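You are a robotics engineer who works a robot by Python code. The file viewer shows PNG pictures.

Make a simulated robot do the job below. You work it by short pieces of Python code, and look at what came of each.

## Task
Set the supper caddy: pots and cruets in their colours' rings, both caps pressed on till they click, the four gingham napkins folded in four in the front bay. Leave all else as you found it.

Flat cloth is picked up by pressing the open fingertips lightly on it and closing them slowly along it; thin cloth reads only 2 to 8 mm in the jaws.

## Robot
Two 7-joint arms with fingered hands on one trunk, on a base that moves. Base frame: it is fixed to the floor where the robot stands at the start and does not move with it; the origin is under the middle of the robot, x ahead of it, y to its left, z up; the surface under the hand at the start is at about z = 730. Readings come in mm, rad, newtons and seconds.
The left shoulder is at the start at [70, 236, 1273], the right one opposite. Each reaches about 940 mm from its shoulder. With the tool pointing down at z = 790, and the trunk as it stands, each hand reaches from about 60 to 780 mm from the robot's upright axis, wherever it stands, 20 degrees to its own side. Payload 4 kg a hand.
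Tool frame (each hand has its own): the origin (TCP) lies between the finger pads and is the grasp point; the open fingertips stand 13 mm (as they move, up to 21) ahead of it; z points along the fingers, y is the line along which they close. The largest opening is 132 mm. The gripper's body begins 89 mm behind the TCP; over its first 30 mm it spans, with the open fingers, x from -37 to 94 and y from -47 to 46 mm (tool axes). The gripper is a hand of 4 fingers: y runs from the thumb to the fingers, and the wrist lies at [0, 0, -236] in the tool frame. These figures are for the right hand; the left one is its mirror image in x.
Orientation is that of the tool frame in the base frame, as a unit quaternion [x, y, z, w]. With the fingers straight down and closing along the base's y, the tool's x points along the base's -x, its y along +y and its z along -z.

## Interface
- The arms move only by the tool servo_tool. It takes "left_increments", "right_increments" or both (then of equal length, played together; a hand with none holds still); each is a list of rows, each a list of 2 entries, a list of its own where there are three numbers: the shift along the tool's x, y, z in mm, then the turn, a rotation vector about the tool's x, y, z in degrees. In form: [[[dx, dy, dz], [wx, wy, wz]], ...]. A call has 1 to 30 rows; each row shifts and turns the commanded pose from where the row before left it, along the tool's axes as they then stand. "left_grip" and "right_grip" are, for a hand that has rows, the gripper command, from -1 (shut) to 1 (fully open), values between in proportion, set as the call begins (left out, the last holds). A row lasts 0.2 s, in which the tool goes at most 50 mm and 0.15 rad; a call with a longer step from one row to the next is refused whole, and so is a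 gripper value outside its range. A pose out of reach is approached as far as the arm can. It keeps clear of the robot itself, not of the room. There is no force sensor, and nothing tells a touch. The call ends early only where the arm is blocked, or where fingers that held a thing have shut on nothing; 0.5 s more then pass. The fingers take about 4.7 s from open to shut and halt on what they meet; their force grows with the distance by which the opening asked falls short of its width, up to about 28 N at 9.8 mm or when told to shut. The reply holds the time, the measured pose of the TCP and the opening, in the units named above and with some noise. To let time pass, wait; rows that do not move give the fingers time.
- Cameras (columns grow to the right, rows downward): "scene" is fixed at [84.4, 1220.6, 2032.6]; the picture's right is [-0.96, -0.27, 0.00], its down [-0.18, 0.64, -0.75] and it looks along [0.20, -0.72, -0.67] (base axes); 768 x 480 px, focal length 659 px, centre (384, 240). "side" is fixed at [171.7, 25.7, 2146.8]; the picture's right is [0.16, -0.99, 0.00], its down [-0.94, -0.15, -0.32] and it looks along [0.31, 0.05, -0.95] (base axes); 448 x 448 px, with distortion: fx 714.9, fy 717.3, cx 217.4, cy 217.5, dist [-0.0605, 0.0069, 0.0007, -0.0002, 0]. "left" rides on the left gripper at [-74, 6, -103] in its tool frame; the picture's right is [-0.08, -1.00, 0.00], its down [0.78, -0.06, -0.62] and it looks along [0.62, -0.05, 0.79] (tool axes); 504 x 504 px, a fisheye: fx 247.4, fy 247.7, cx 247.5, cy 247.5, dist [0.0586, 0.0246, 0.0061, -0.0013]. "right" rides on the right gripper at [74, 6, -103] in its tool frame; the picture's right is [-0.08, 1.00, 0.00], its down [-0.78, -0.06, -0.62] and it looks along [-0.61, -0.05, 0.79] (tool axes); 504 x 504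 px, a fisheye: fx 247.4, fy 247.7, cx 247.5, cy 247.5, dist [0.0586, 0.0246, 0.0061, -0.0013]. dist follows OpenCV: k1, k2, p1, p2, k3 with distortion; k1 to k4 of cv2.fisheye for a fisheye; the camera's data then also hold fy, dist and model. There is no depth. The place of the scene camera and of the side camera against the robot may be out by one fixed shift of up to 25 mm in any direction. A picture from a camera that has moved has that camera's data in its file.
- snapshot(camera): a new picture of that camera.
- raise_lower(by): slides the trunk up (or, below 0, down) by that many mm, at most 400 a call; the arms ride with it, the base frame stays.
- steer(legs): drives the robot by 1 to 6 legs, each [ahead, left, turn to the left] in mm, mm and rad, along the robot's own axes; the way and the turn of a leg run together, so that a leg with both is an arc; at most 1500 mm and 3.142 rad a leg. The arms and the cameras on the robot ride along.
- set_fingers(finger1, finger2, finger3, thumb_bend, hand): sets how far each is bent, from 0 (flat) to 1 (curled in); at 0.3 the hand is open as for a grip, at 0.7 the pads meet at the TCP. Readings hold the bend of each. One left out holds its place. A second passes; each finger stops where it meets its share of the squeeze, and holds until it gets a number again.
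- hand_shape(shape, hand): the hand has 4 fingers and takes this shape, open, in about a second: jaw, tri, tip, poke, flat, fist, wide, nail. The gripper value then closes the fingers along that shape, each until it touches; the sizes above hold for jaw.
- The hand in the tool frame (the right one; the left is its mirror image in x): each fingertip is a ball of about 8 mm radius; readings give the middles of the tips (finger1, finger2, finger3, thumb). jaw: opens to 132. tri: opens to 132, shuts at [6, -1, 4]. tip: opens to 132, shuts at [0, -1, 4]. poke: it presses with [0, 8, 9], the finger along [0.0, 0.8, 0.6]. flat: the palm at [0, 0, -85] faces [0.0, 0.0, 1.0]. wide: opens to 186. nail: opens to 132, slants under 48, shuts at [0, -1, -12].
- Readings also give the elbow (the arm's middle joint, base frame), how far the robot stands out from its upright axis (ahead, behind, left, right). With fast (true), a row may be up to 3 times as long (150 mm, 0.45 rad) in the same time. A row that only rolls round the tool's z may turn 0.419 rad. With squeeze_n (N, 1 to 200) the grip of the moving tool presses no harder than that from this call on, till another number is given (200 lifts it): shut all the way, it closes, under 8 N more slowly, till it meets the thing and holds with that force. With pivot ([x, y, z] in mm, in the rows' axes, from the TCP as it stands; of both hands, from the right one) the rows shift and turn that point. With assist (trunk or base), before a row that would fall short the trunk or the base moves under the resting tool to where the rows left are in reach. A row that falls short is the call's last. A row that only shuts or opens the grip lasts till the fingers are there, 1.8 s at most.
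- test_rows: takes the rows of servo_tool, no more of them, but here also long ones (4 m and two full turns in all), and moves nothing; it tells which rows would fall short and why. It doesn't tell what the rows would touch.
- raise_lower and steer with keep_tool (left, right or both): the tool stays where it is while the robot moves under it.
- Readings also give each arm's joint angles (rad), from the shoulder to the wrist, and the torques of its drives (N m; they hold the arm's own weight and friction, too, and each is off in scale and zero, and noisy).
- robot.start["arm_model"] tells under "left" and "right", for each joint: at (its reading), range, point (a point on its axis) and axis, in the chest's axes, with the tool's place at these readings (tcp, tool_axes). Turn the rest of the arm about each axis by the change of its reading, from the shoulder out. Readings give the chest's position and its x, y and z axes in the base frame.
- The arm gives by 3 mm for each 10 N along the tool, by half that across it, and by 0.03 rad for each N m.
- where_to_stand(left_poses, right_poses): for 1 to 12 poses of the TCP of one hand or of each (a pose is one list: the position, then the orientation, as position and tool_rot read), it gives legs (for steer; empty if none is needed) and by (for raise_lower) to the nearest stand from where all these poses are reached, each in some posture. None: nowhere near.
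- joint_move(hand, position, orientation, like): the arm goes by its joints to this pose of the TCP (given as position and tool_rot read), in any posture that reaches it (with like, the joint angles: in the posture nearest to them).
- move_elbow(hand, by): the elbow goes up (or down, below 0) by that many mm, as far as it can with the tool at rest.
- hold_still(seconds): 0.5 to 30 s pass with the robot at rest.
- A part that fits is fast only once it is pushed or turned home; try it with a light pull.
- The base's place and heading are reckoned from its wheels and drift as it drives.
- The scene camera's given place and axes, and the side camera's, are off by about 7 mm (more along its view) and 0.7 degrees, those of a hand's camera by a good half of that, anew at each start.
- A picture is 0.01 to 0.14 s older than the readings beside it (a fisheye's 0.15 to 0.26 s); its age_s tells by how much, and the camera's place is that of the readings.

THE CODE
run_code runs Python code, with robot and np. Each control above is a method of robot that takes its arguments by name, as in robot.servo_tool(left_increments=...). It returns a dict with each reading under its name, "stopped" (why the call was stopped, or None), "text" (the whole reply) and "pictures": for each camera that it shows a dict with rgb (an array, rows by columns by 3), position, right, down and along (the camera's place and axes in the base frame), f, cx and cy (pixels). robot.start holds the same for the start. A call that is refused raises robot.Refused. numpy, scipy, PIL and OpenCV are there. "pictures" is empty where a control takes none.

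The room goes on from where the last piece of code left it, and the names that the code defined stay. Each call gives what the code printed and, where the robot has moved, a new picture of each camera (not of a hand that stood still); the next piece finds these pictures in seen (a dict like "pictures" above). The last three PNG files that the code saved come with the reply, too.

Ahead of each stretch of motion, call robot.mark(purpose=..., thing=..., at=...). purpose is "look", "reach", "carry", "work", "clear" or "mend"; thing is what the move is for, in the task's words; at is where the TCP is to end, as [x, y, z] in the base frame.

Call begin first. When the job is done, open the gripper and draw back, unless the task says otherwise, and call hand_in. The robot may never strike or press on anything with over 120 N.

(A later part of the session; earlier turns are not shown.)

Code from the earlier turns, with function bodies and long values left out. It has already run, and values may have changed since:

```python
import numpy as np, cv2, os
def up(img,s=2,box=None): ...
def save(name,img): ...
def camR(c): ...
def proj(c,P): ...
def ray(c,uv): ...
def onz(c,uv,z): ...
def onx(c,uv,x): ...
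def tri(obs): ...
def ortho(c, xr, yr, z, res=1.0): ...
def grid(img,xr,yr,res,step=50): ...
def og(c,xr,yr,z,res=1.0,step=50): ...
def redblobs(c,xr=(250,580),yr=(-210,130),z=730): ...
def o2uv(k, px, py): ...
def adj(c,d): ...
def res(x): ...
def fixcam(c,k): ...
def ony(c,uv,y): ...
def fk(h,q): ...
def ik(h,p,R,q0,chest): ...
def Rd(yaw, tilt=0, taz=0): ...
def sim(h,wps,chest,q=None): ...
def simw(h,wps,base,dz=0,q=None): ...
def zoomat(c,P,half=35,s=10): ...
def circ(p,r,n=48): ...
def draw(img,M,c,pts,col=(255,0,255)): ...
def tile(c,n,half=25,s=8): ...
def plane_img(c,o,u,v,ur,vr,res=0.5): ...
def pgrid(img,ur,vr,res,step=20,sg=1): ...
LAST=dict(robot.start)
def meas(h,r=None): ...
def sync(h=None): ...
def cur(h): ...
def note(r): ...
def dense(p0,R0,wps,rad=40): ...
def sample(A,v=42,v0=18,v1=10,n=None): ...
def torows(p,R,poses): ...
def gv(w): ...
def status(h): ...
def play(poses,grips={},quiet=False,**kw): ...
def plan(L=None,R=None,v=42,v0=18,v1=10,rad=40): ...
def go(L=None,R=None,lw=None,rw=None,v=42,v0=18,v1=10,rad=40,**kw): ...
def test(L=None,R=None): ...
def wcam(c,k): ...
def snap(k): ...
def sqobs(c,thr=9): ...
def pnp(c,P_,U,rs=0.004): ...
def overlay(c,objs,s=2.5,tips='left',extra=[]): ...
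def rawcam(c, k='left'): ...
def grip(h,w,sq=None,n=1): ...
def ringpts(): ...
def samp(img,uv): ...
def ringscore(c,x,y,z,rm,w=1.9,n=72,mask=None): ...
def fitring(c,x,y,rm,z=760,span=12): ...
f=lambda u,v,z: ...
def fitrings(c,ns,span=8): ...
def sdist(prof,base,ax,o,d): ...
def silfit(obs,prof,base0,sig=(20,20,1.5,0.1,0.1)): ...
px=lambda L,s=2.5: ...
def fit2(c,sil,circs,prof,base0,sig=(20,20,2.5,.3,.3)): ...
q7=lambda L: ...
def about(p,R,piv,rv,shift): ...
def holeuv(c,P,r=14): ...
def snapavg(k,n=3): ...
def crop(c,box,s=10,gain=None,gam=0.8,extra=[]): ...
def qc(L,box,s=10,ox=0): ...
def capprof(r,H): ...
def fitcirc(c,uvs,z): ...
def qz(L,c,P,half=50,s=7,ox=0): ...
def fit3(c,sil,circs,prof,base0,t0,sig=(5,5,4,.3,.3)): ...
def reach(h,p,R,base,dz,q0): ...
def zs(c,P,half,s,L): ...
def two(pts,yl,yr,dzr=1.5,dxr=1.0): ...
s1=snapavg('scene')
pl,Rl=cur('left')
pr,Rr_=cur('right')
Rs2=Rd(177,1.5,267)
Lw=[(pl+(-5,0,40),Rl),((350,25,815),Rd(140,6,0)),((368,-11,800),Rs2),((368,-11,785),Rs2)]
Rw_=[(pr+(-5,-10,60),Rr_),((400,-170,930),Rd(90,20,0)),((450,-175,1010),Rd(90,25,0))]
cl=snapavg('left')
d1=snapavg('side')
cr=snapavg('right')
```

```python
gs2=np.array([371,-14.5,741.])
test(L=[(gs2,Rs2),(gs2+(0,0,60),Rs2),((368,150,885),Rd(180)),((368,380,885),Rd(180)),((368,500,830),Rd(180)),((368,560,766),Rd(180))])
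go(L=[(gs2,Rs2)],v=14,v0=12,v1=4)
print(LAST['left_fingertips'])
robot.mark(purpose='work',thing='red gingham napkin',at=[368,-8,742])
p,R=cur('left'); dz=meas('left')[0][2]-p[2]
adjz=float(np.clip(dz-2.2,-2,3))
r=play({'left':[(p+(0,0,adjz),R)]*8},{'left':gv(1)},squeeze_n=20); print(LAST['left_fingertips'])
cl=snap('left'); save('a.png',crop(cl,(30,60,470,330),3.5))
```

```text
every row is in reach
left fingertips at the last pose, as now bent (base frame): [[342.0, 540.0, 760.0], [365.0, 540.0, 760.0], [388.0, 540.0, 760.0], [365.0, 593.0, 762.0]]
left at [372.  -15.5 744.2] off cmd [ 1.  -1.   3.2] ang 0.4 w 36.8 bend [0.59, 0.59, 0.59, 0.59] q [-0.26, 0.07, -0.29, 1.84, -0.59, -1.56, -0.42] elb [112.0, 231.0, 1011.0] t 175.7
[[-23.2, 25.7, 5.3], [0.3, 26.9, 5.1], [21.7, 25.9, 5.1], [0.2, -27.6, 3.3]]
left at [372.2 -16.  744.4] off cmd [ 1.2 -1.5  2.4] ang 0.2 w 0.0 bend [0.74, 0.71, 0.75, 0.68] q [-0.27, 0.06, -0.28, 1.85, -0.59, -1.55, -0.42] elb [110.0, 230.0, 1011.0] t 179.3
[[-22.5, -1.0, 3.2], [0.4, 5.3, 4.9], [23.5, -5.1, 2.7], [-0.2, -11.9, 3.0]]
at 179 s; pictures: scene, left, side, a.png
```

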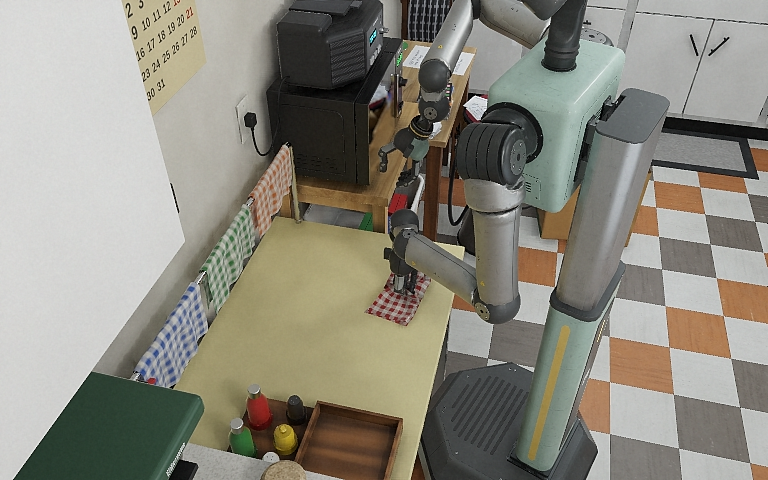

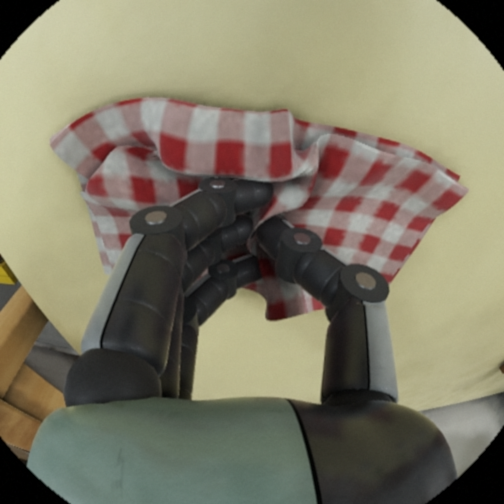

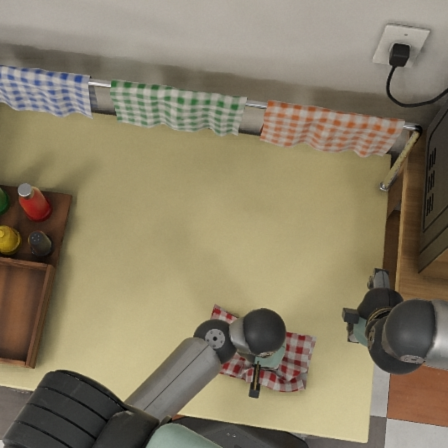

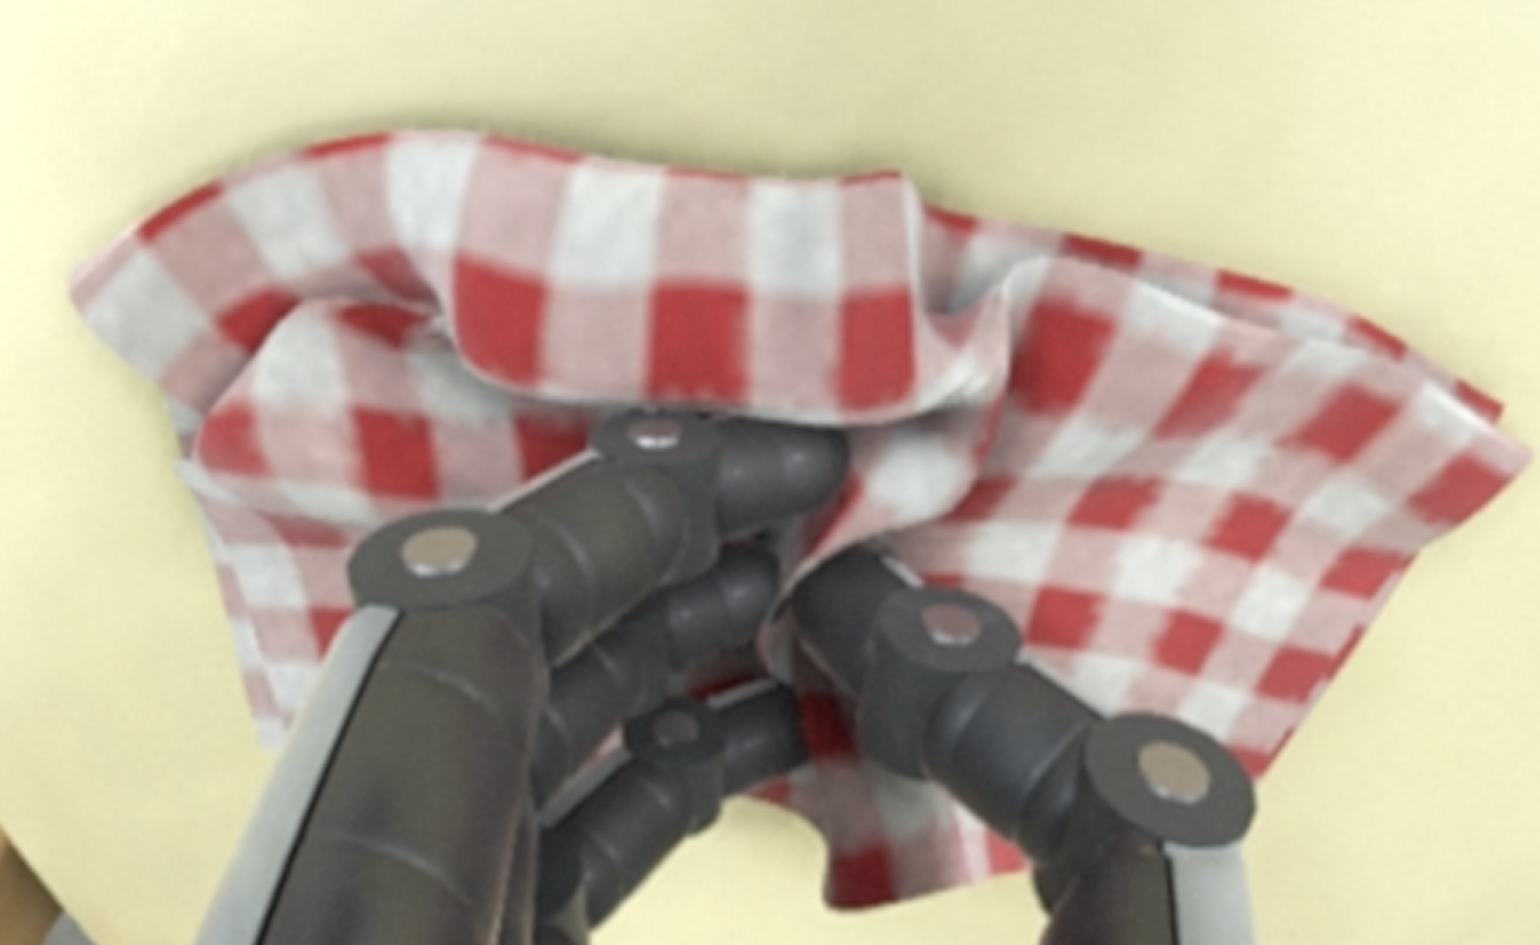

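```python
p,R=cur('left')
go(L=[(p+(0,0,65),R)],v=13,v0=7,v1=8)
cl=snap('left'); cr=snap('right'); s1=snapavg('scene')
save('a.png',crop(cl,(60,60,440,360),3.5)); save('b.png',np.hstack([zoomat(s1,(370,-10,770),45,9)[0],zoomat(cr,(370,-10,770),81,5)[0]]))
```

```text
left at [371.5 -16.5 806. ] off cmd [ 0.5 -2.  -1. ] ang 0.2 w 0.0 bend [0.74, 0.71, 0.76, 0.68] q [-0.32, -0.07, -0.19, 2.02, -0.62, -1.74, -0.54] elb [80.0, 193.0, 1016.0] t 181.0
at 181 s; pictures: scene, left, side, a.png, b.png
```

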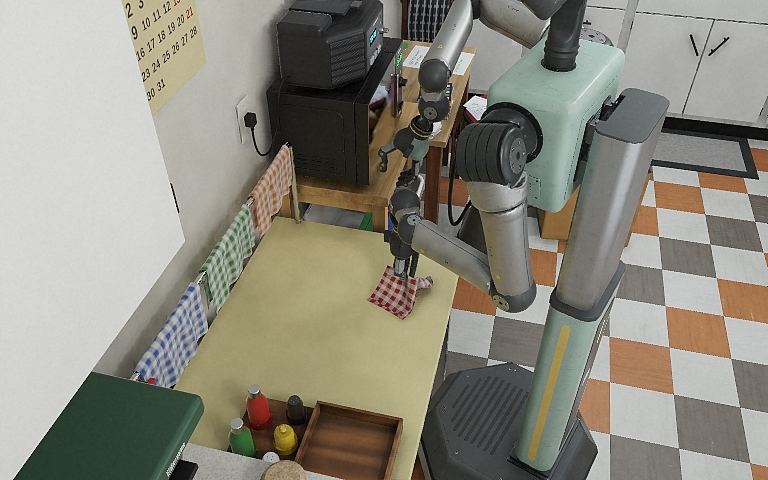

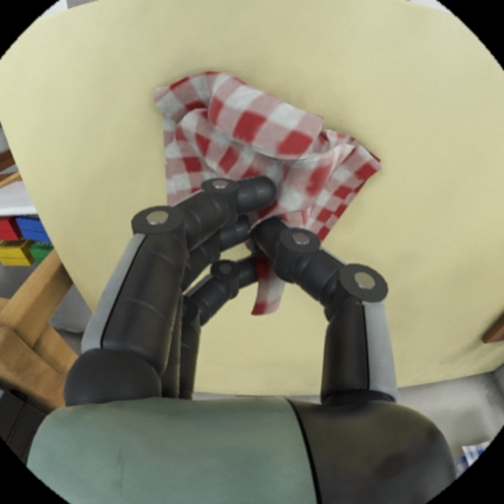

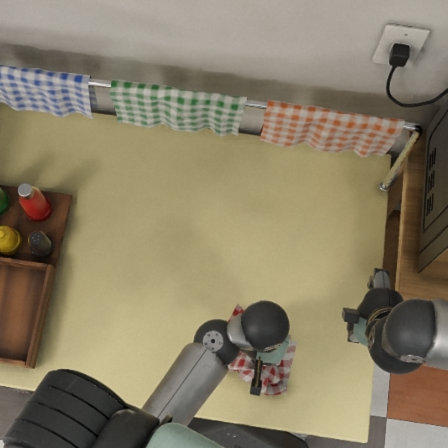

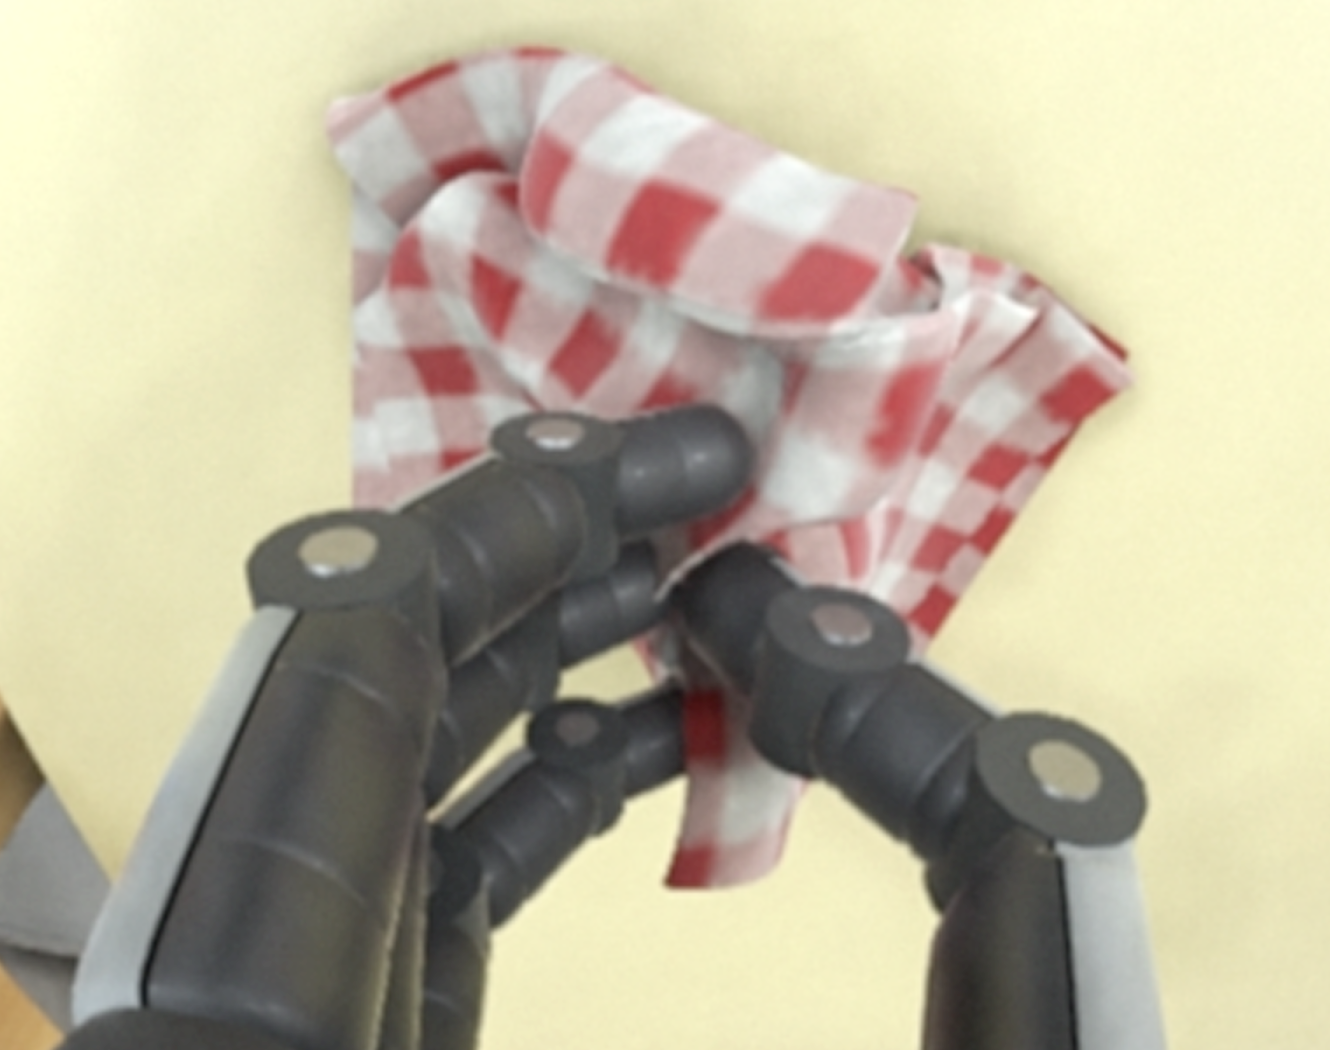

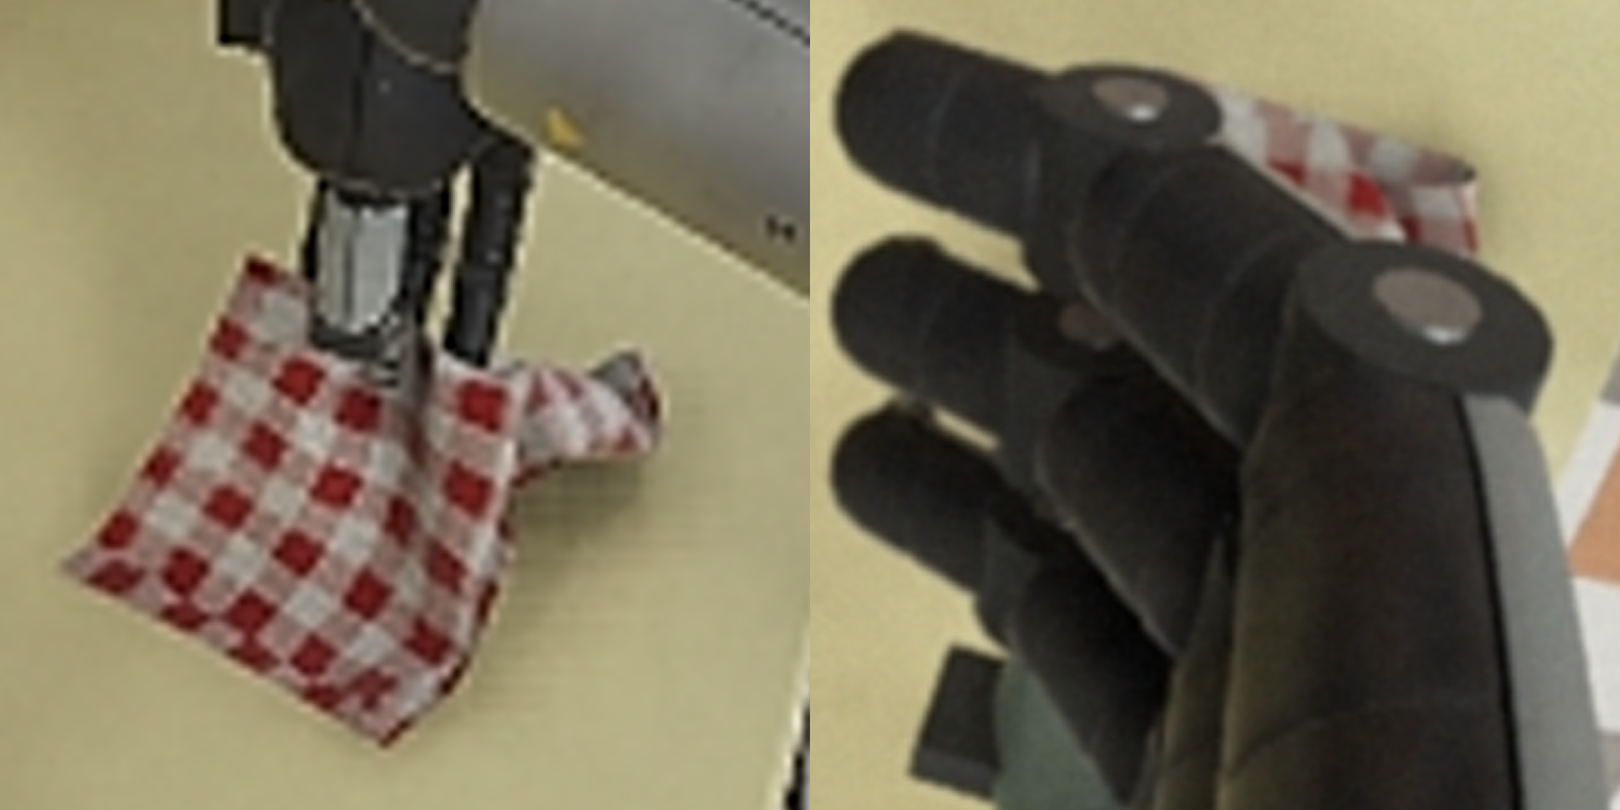

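```python
robot.mark(purpose='carry',thing='red gingham napkin',at=[366,565,766])
p,R=cur('left')
wp=[((371,-5,885),R),((368,120,892),Rd(179)),((368,350,888),Rd(180))]
test(L=wp+[((368,450,868),Rd(180)),((368,500,830),Rd(180)),((368,560,766),Rd(180))])
go(L=wp,v=28,v0=12,v1=10,rad=30)
cl=snap('left'); s1=snapavg('scene'); d1=snapavg('side')
save('a.png',crop(cl,(130,60,400,360),3.5)); save('b.png',np.hstack([zoomat(s1,(368,350,820),50,8)[0],zoomat(d1,(368,350,820),66.7,6)[0][:800,:800]]))
```

```text
every row is in reach
left fingertips at the last pose, as now bent (base frame): [[342.0, 569.0, 762.0], [365.0, 561.0, 759.0], [388.0, 573.0, 763.0], [365.0, 578.0, 762.0]]
left at [367.6 348.9 887.3] off cmd [-0.4 -1.1 -0.7] ang 0.5 w 0.0 bend [0.75, 0.71, 0.76, 0.68] q [-0.37, -0.14, 0.74, 2.31, 0.36, -1.97, -2.33] elb [59.0, 203.0, 1021.0] t 185.5
at 186 s; pictures: scene, left, side, a.png, b.png
```

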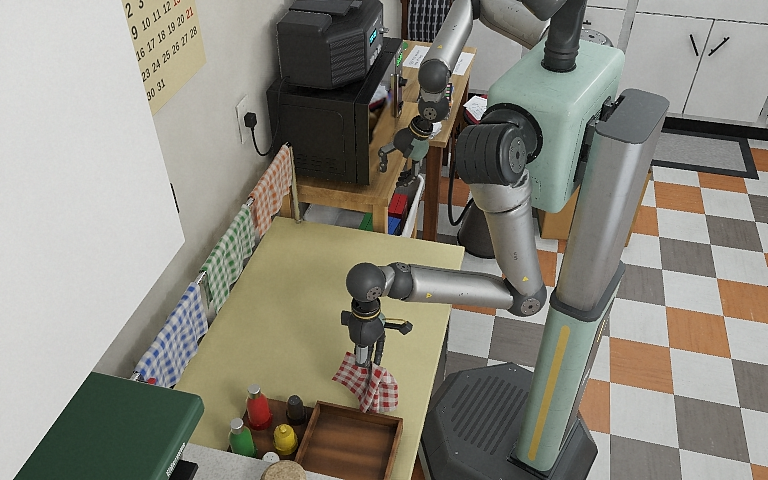

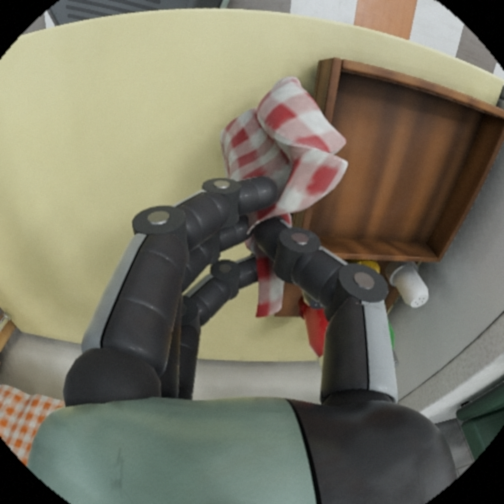

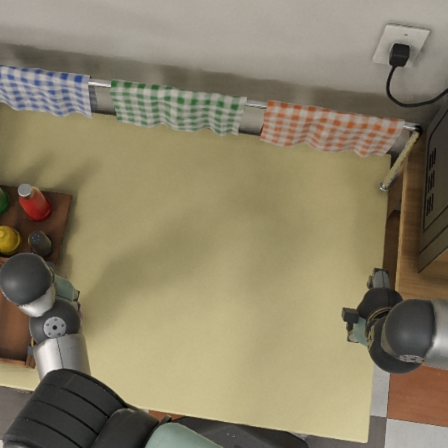

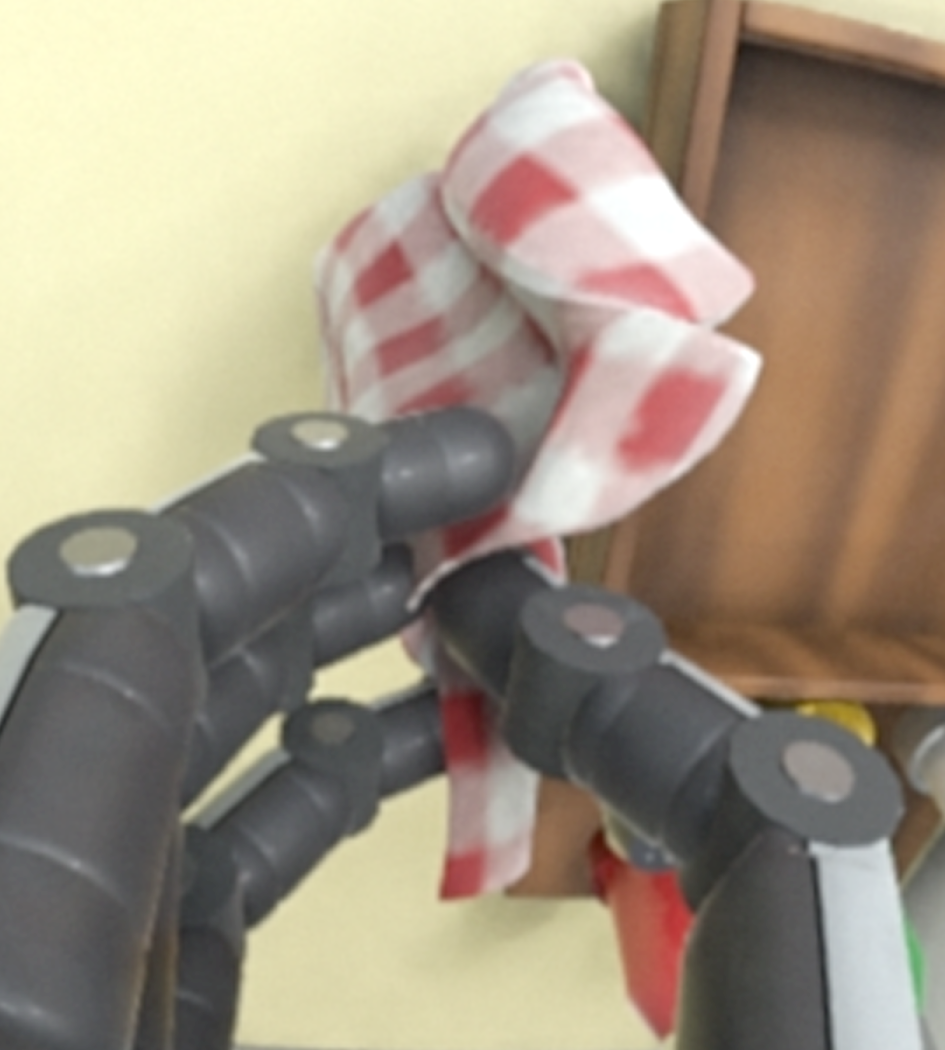

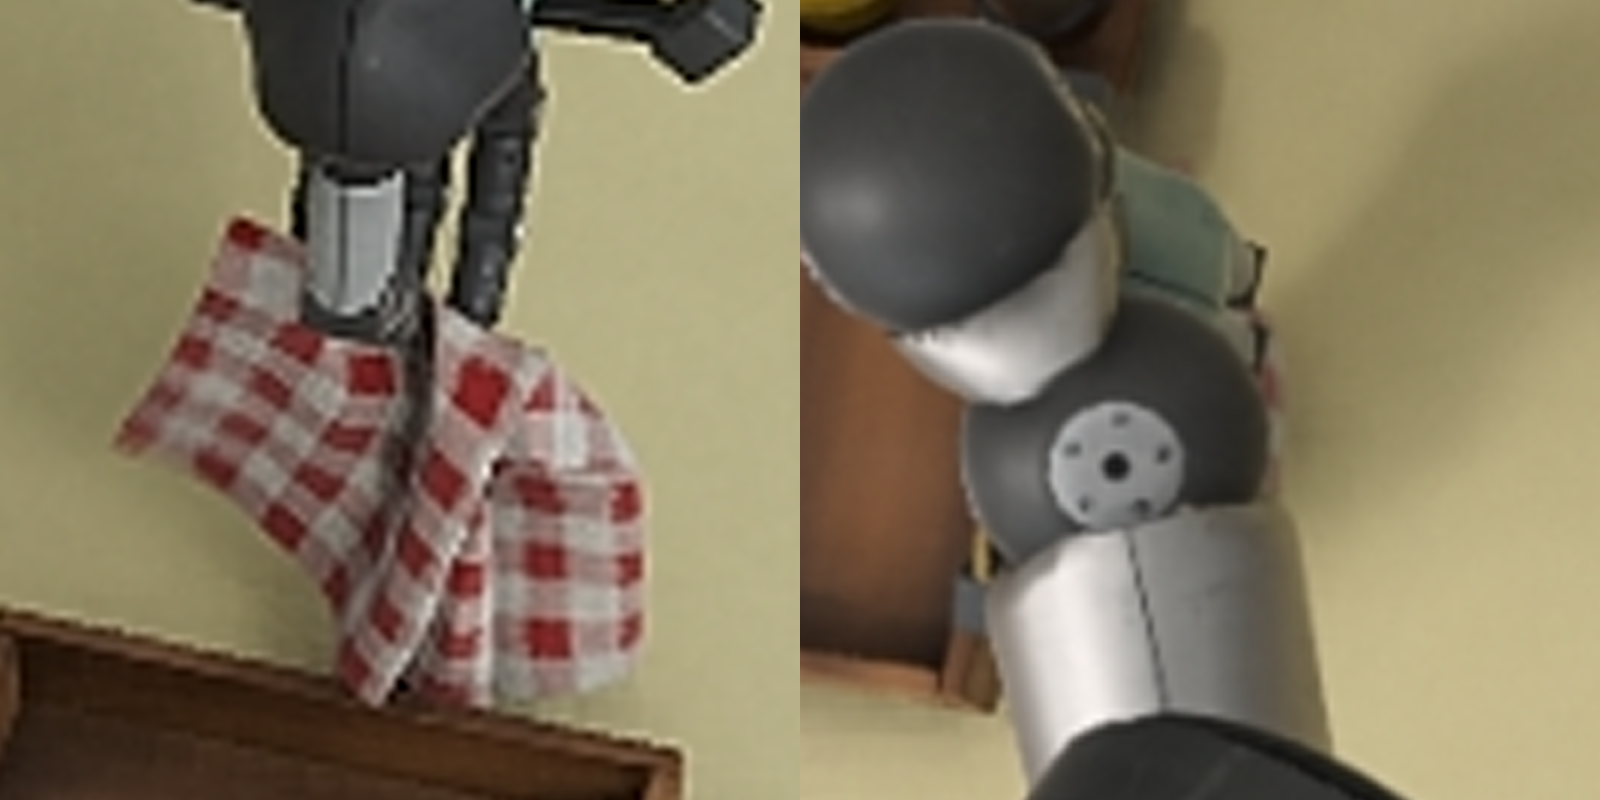

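```python
for k in ['scene','side','left','right']:
    try:
        c=snap(k); globals()['c_'+k]=c
    except Exception as e: print(k,e)
print(status('left')); print(status('right'))
save('a.png',c_scene['rgb']); save('b.png',c_side['rgb']); save('c.png',c_left['rgb'])
```

```text
left at [367.6 348.9 887.3] off cmd [-0.4 -1.1 -0.7] ang 0.5 w 0.0 bend [0.75, 0.71, 0.76, 0.68] q [-0.37, -0.14, 0.74, 2.31, 0.36, -1.97, -2.33] elb [59.0, 203.0, 1021.0] t 185.5
None
right at [ 449.2 -175.6 1010.2] off cmd [-0.8 -0.6  0.2] ang 0.1 w 35.2 bend [0.59, 0.59, 0.59, 0.6] q [1.71, 0.33, -1.91, 2.21, -1.23, -0.5, -0.06] elb [310.0, -436.0, 1390.0] t 185.5
None
at 186 s; pictures: a.png, b.png, c.png
```

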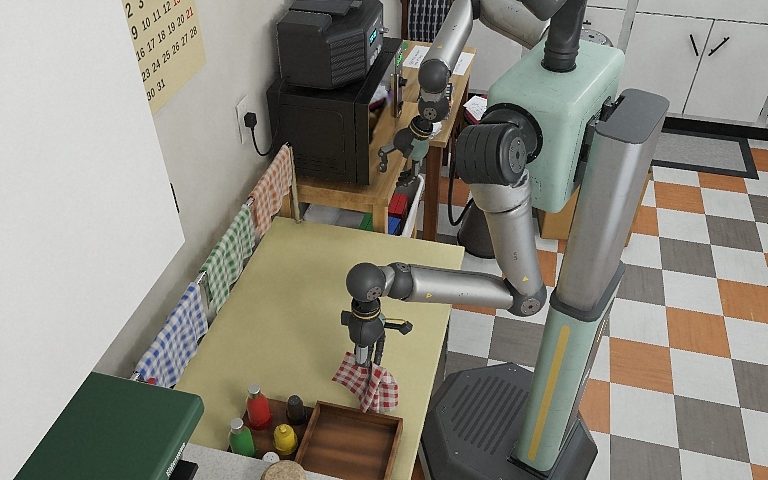

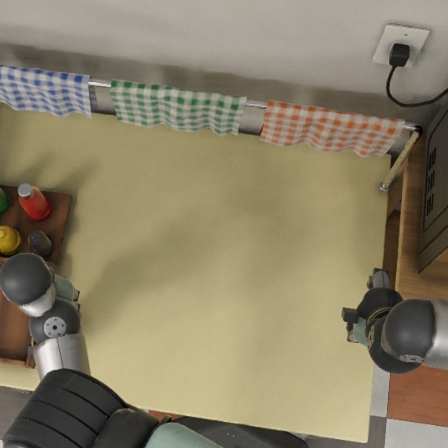

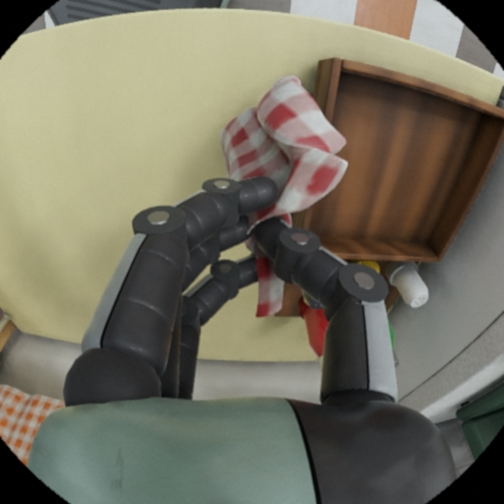

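```python
import time
cs=snapavg('scene'); cl=snapavg('left'); cr=snap('right')
save('a.png',crop(cs,(315,325,425,430),8))
save('b.png',crop(cl,(190,55,370,335),3.5))
save('c.png',cr['rgb'])
```

```text
at 186 s; pictures: a.png, b.png, c.png
```

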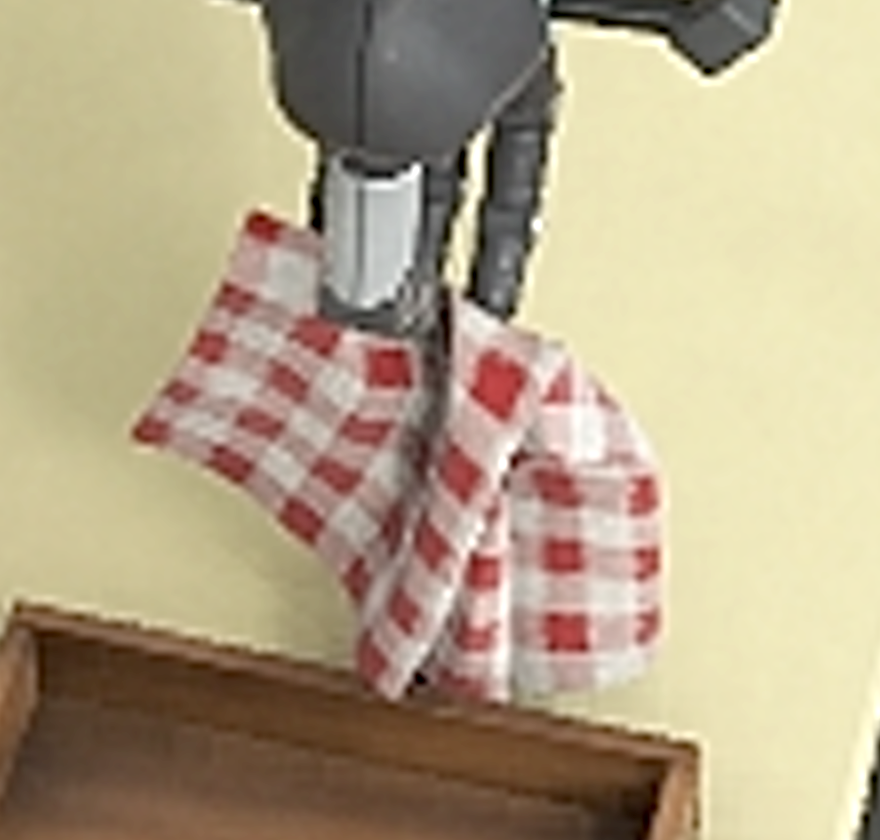

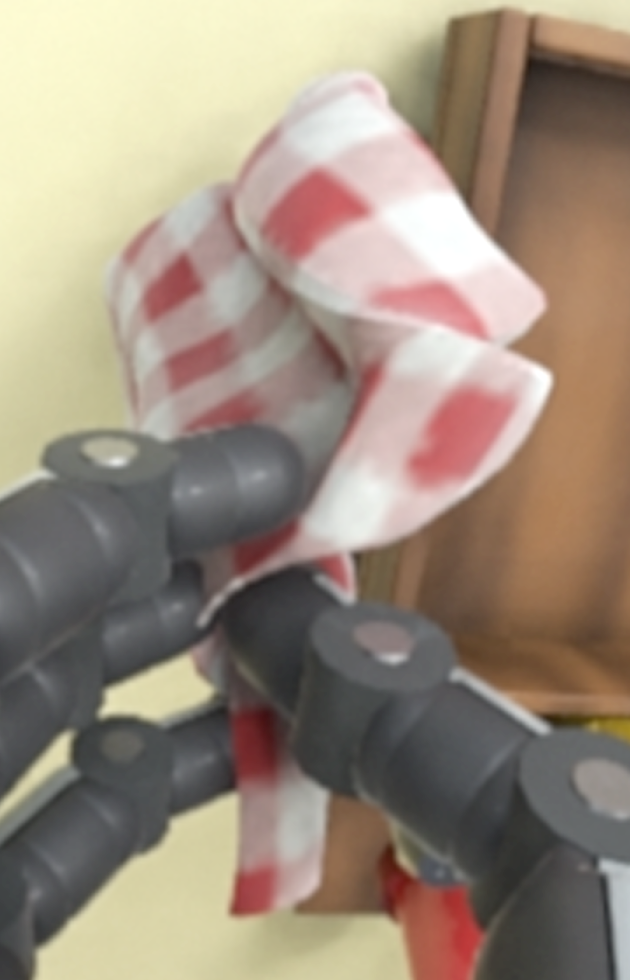

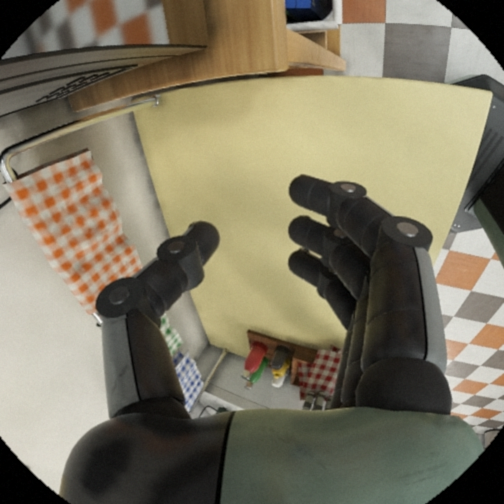

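```python
Lp=[((388,305,864),Rd(180,3,90)),((403,258,824),Rd(180,8,90)),((413,208,782),Rd(180,12,90)),((420,165,757),Rd(180,15,90)),((422,135,752),Rd(180,15,90))]
test(L=Lp)
print(robot.start['arm_model']['left'])
```

```text
every row is in reach
left fingertips at the last pose, as now bent (base frame): [[397.0, 145.0, 747.0], [420.0, 137.0, 742.0], [443.0, 148.0, 749.0], [420.0, 153.0, 750.0]]
{'at': [2.38621, 0.68487, -2.15478, 2.1478, -1.22365, 0.50021, -1.76872], 'range': [[-1.15192, 2.96706], [-0.40143, 2.56563], [-2.56563, 2.56563], [0.03491, 2.51327], [-1.46608, 1.46608], [-2.00713, 2.00713], [-3.00197, 3.00197]], 'point': [[66.0, 162.1, 0.5], [66.0, 235.3, 0.5], [121.1, 301.3, 59.5], [273.8, 434.8, 197.3], [399.1, 191.9, 127.8], [435.8, 199.8, 58.9], [435.7, 199.9, 3.9]], 'axis': [[0.0, -1.0, -0.0001], [-0.7302, -0.0001, 0.6832], [-0.5292, -0.6325, -0.5656], [0.3709, 0.4271, -0.8246], [-0.8598, -0.1776, -0.4787], [-0.2038, 0.979, 0.0029], [0.0015, -0.0027, 1.0]], 'slides': [False, False, False, False, False, False, False], 'tcp': [435.4, 200.4, -177.4], 'tool_axes': [[-1.0, -0.0073, 0.0015], [-0.0073, 1.0, 0.0027], [-0.0015, 0.0027, -1.0]]}
at 186 s; pictures: scene, side
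```

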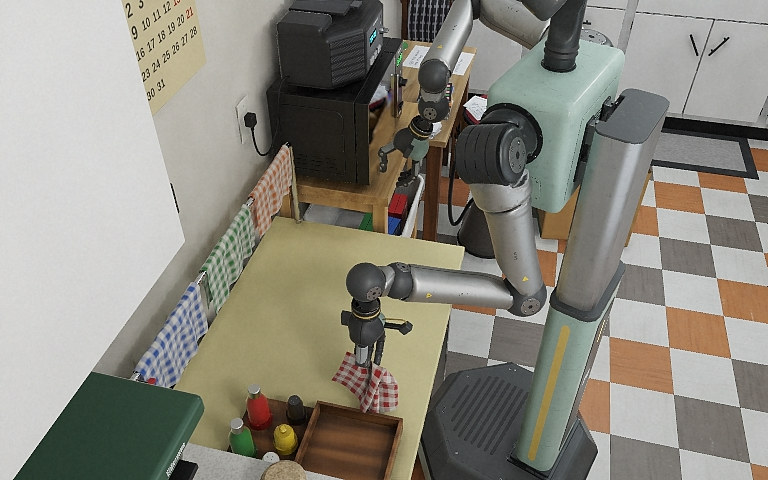

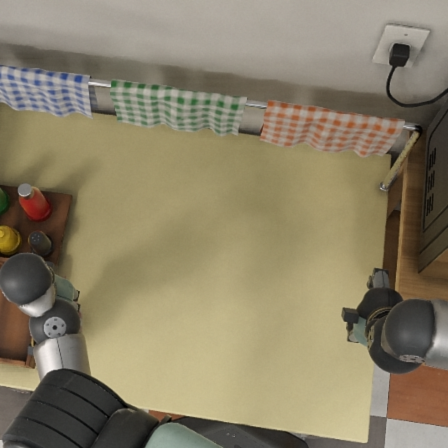

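```python
robot.mark(purpose='mend',thing='red napkin',at=[420,142,751])
go(L=Lp,v=24,v0=14,v1=8)
cs=snapavg('scene'); cl=snapavg('left'); cd=snapavg('side')
save('a.png',zoomat(cs,[420,200,740],55,8)[0])
save('b.png',og(cl,(280,560),(60,340),735,0.4))
save('c.png',og(cd,(280,560),(60,340),735,0.4))
```

```text
left at [422.5 134.9 750.1] off cmd [ 0.5 -0.1 -1.9] ang 0.5 w 0.0 bend [0.75, 0.71, 0.76, 0.68] q [-0.24, 0.34, -0.38, 1.88, 0.18, -1.7, -0.99] elb [149.0, 313.0, 1024.0] t 189.8
at 190 s; pictures: scene, left, side, a.png, b.png, c.png
```

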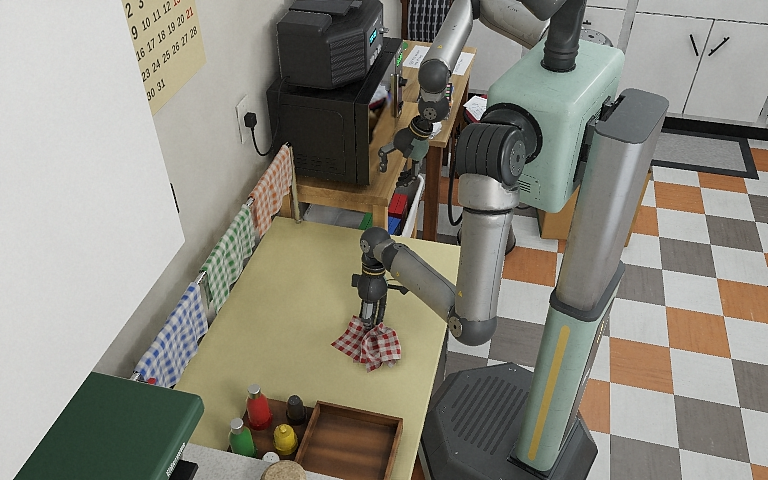

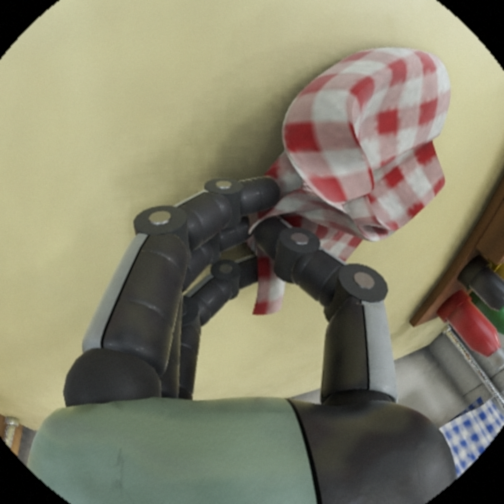

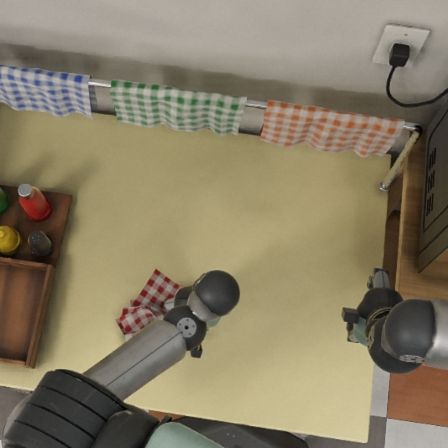

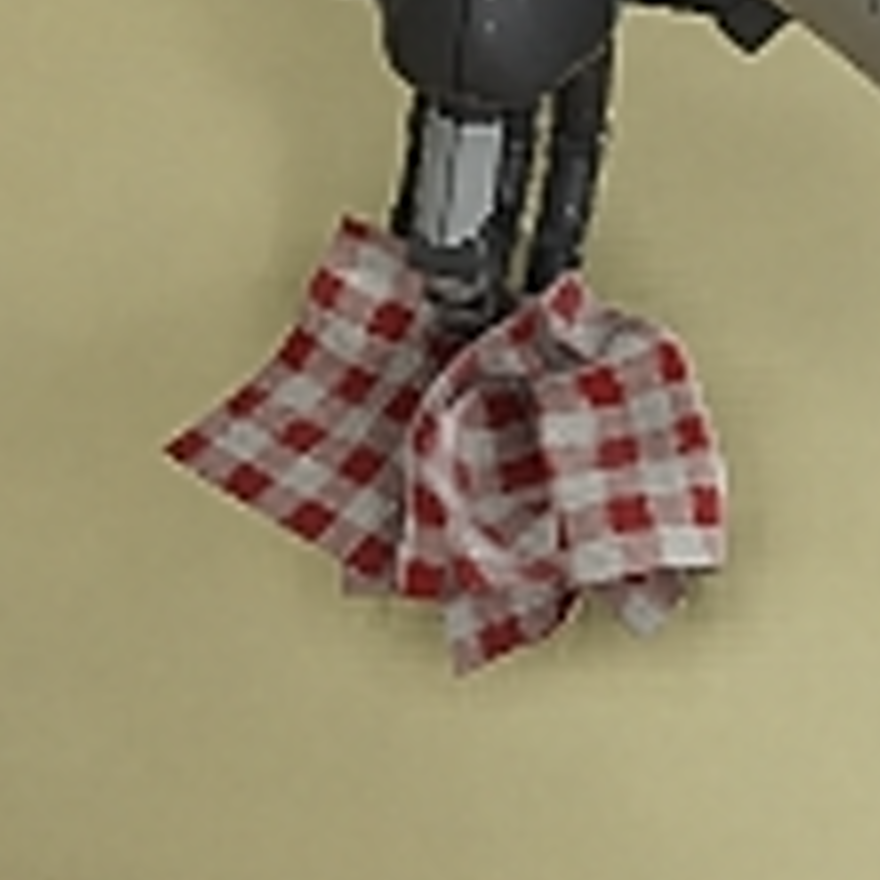

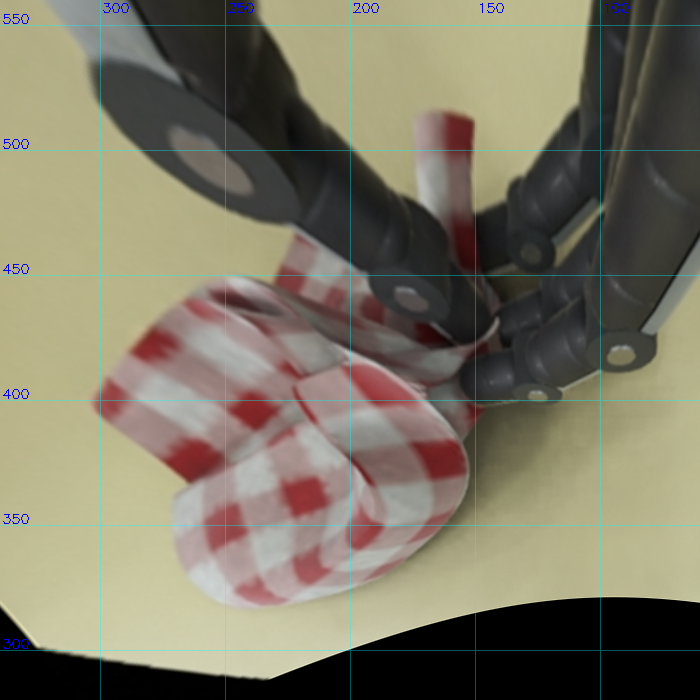

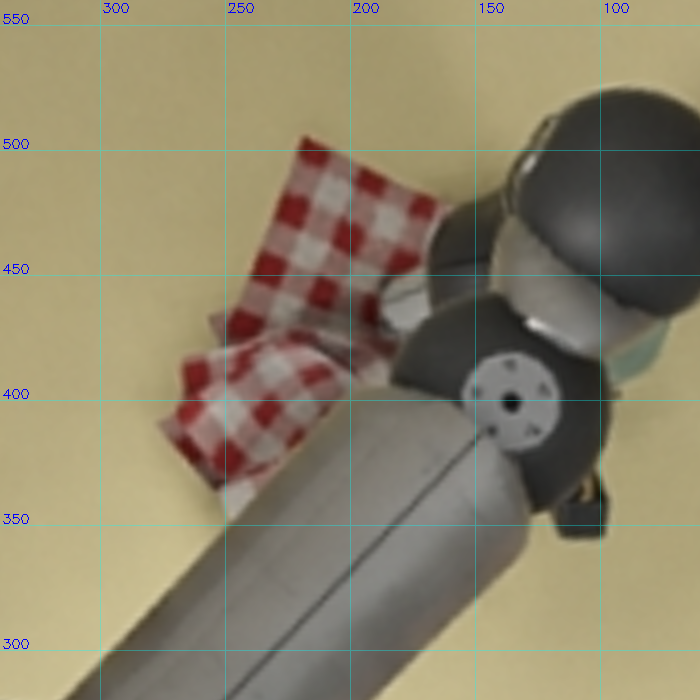

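```python
cr=snapavg('right')
save('a.png',zoomat(cr,[420,200,740],70,6)[0])
save('b.png',crop(cl,(230,35,460,330),3.5))
save('c.png',og(cs,(280,560),(60,340),735,0.4))
```

```text
at 190 s; pictures: a.png, b.png, c.png
```

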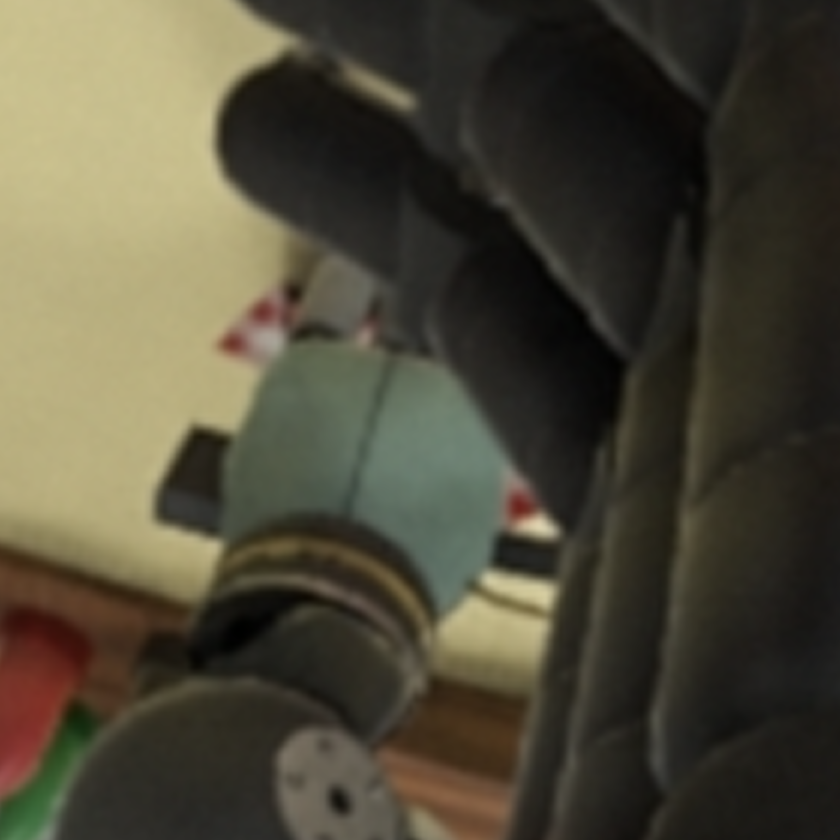

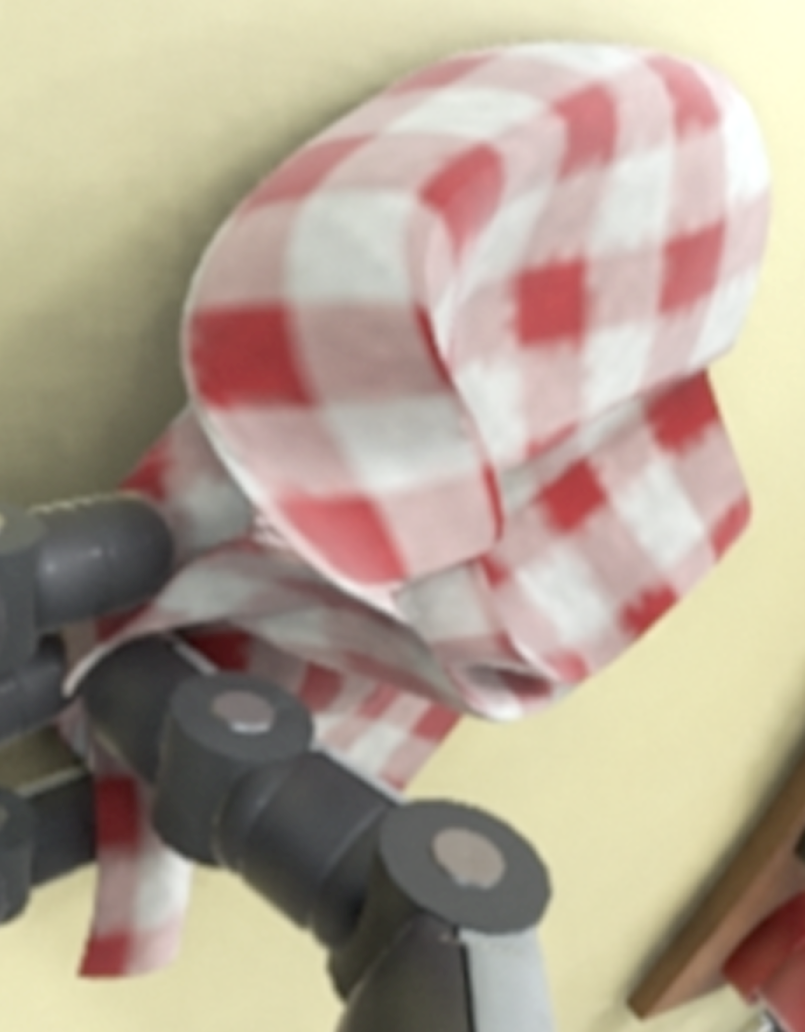

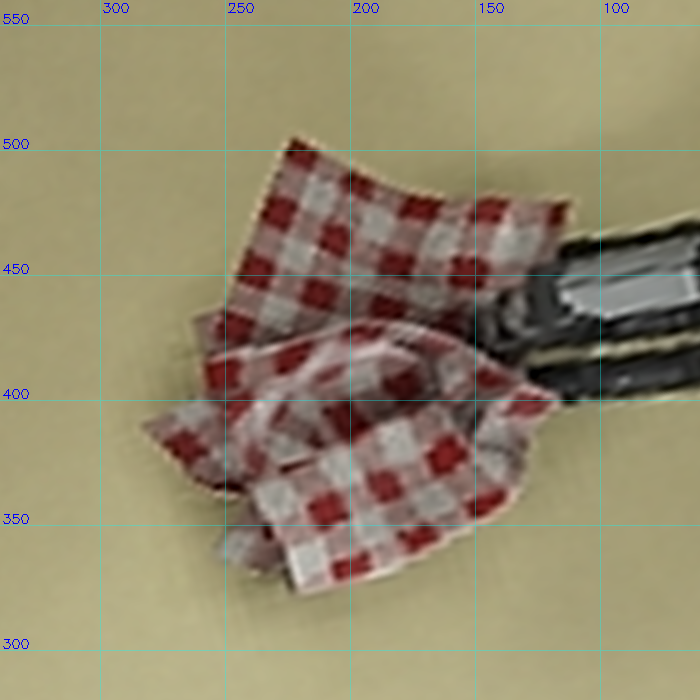

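```python
robot.mark(purpose='clear',thing='red napkin',at=[440,200,880])
grip('left',34)
Lp=[((422,128,800),Rd(180,10,90)),((445,215,885),Rd(170,0,90))]
test(L=Lp)
go(L=Lp,v=35)
cs=snapavg('scene'); cl=snapavg('left'); cd=snapavg('side')
save('a.png',zoomat(cs,[420,200,740],55,8)[0])
save('b.png',og(cl,(280,560),(60,340),735,0.4))
save('c.png',og(cd,(280,560),(60,340),735,0.4))
```

```text
left grip -> 34.4 [0.6, 0.6, 0.6, 0.6] None t 190.9
every row is in reach
left fingertips at the last pose, as now bent (base frame): [[416.0, 202.0, 878.0], [439.0, 197.0, 878.0], [461.0, 193.0, 878.0], [448.0, 248.0, 880.0]]
left at [445.4 215.  883.6] off cmd [ 0.4  0.  -1.4] ang 0.5 w 34.4 bend [0.6, 0.6, 0.6, 0.59] q [-0.3, 0.02, 0.27, 2.24, 0.26, -1.97, -1.91] elb [100.0, 236.0, 1013.0] t 192.7
at 193 s; pictures: scene, left, side, a.png, b.png, c.png
```

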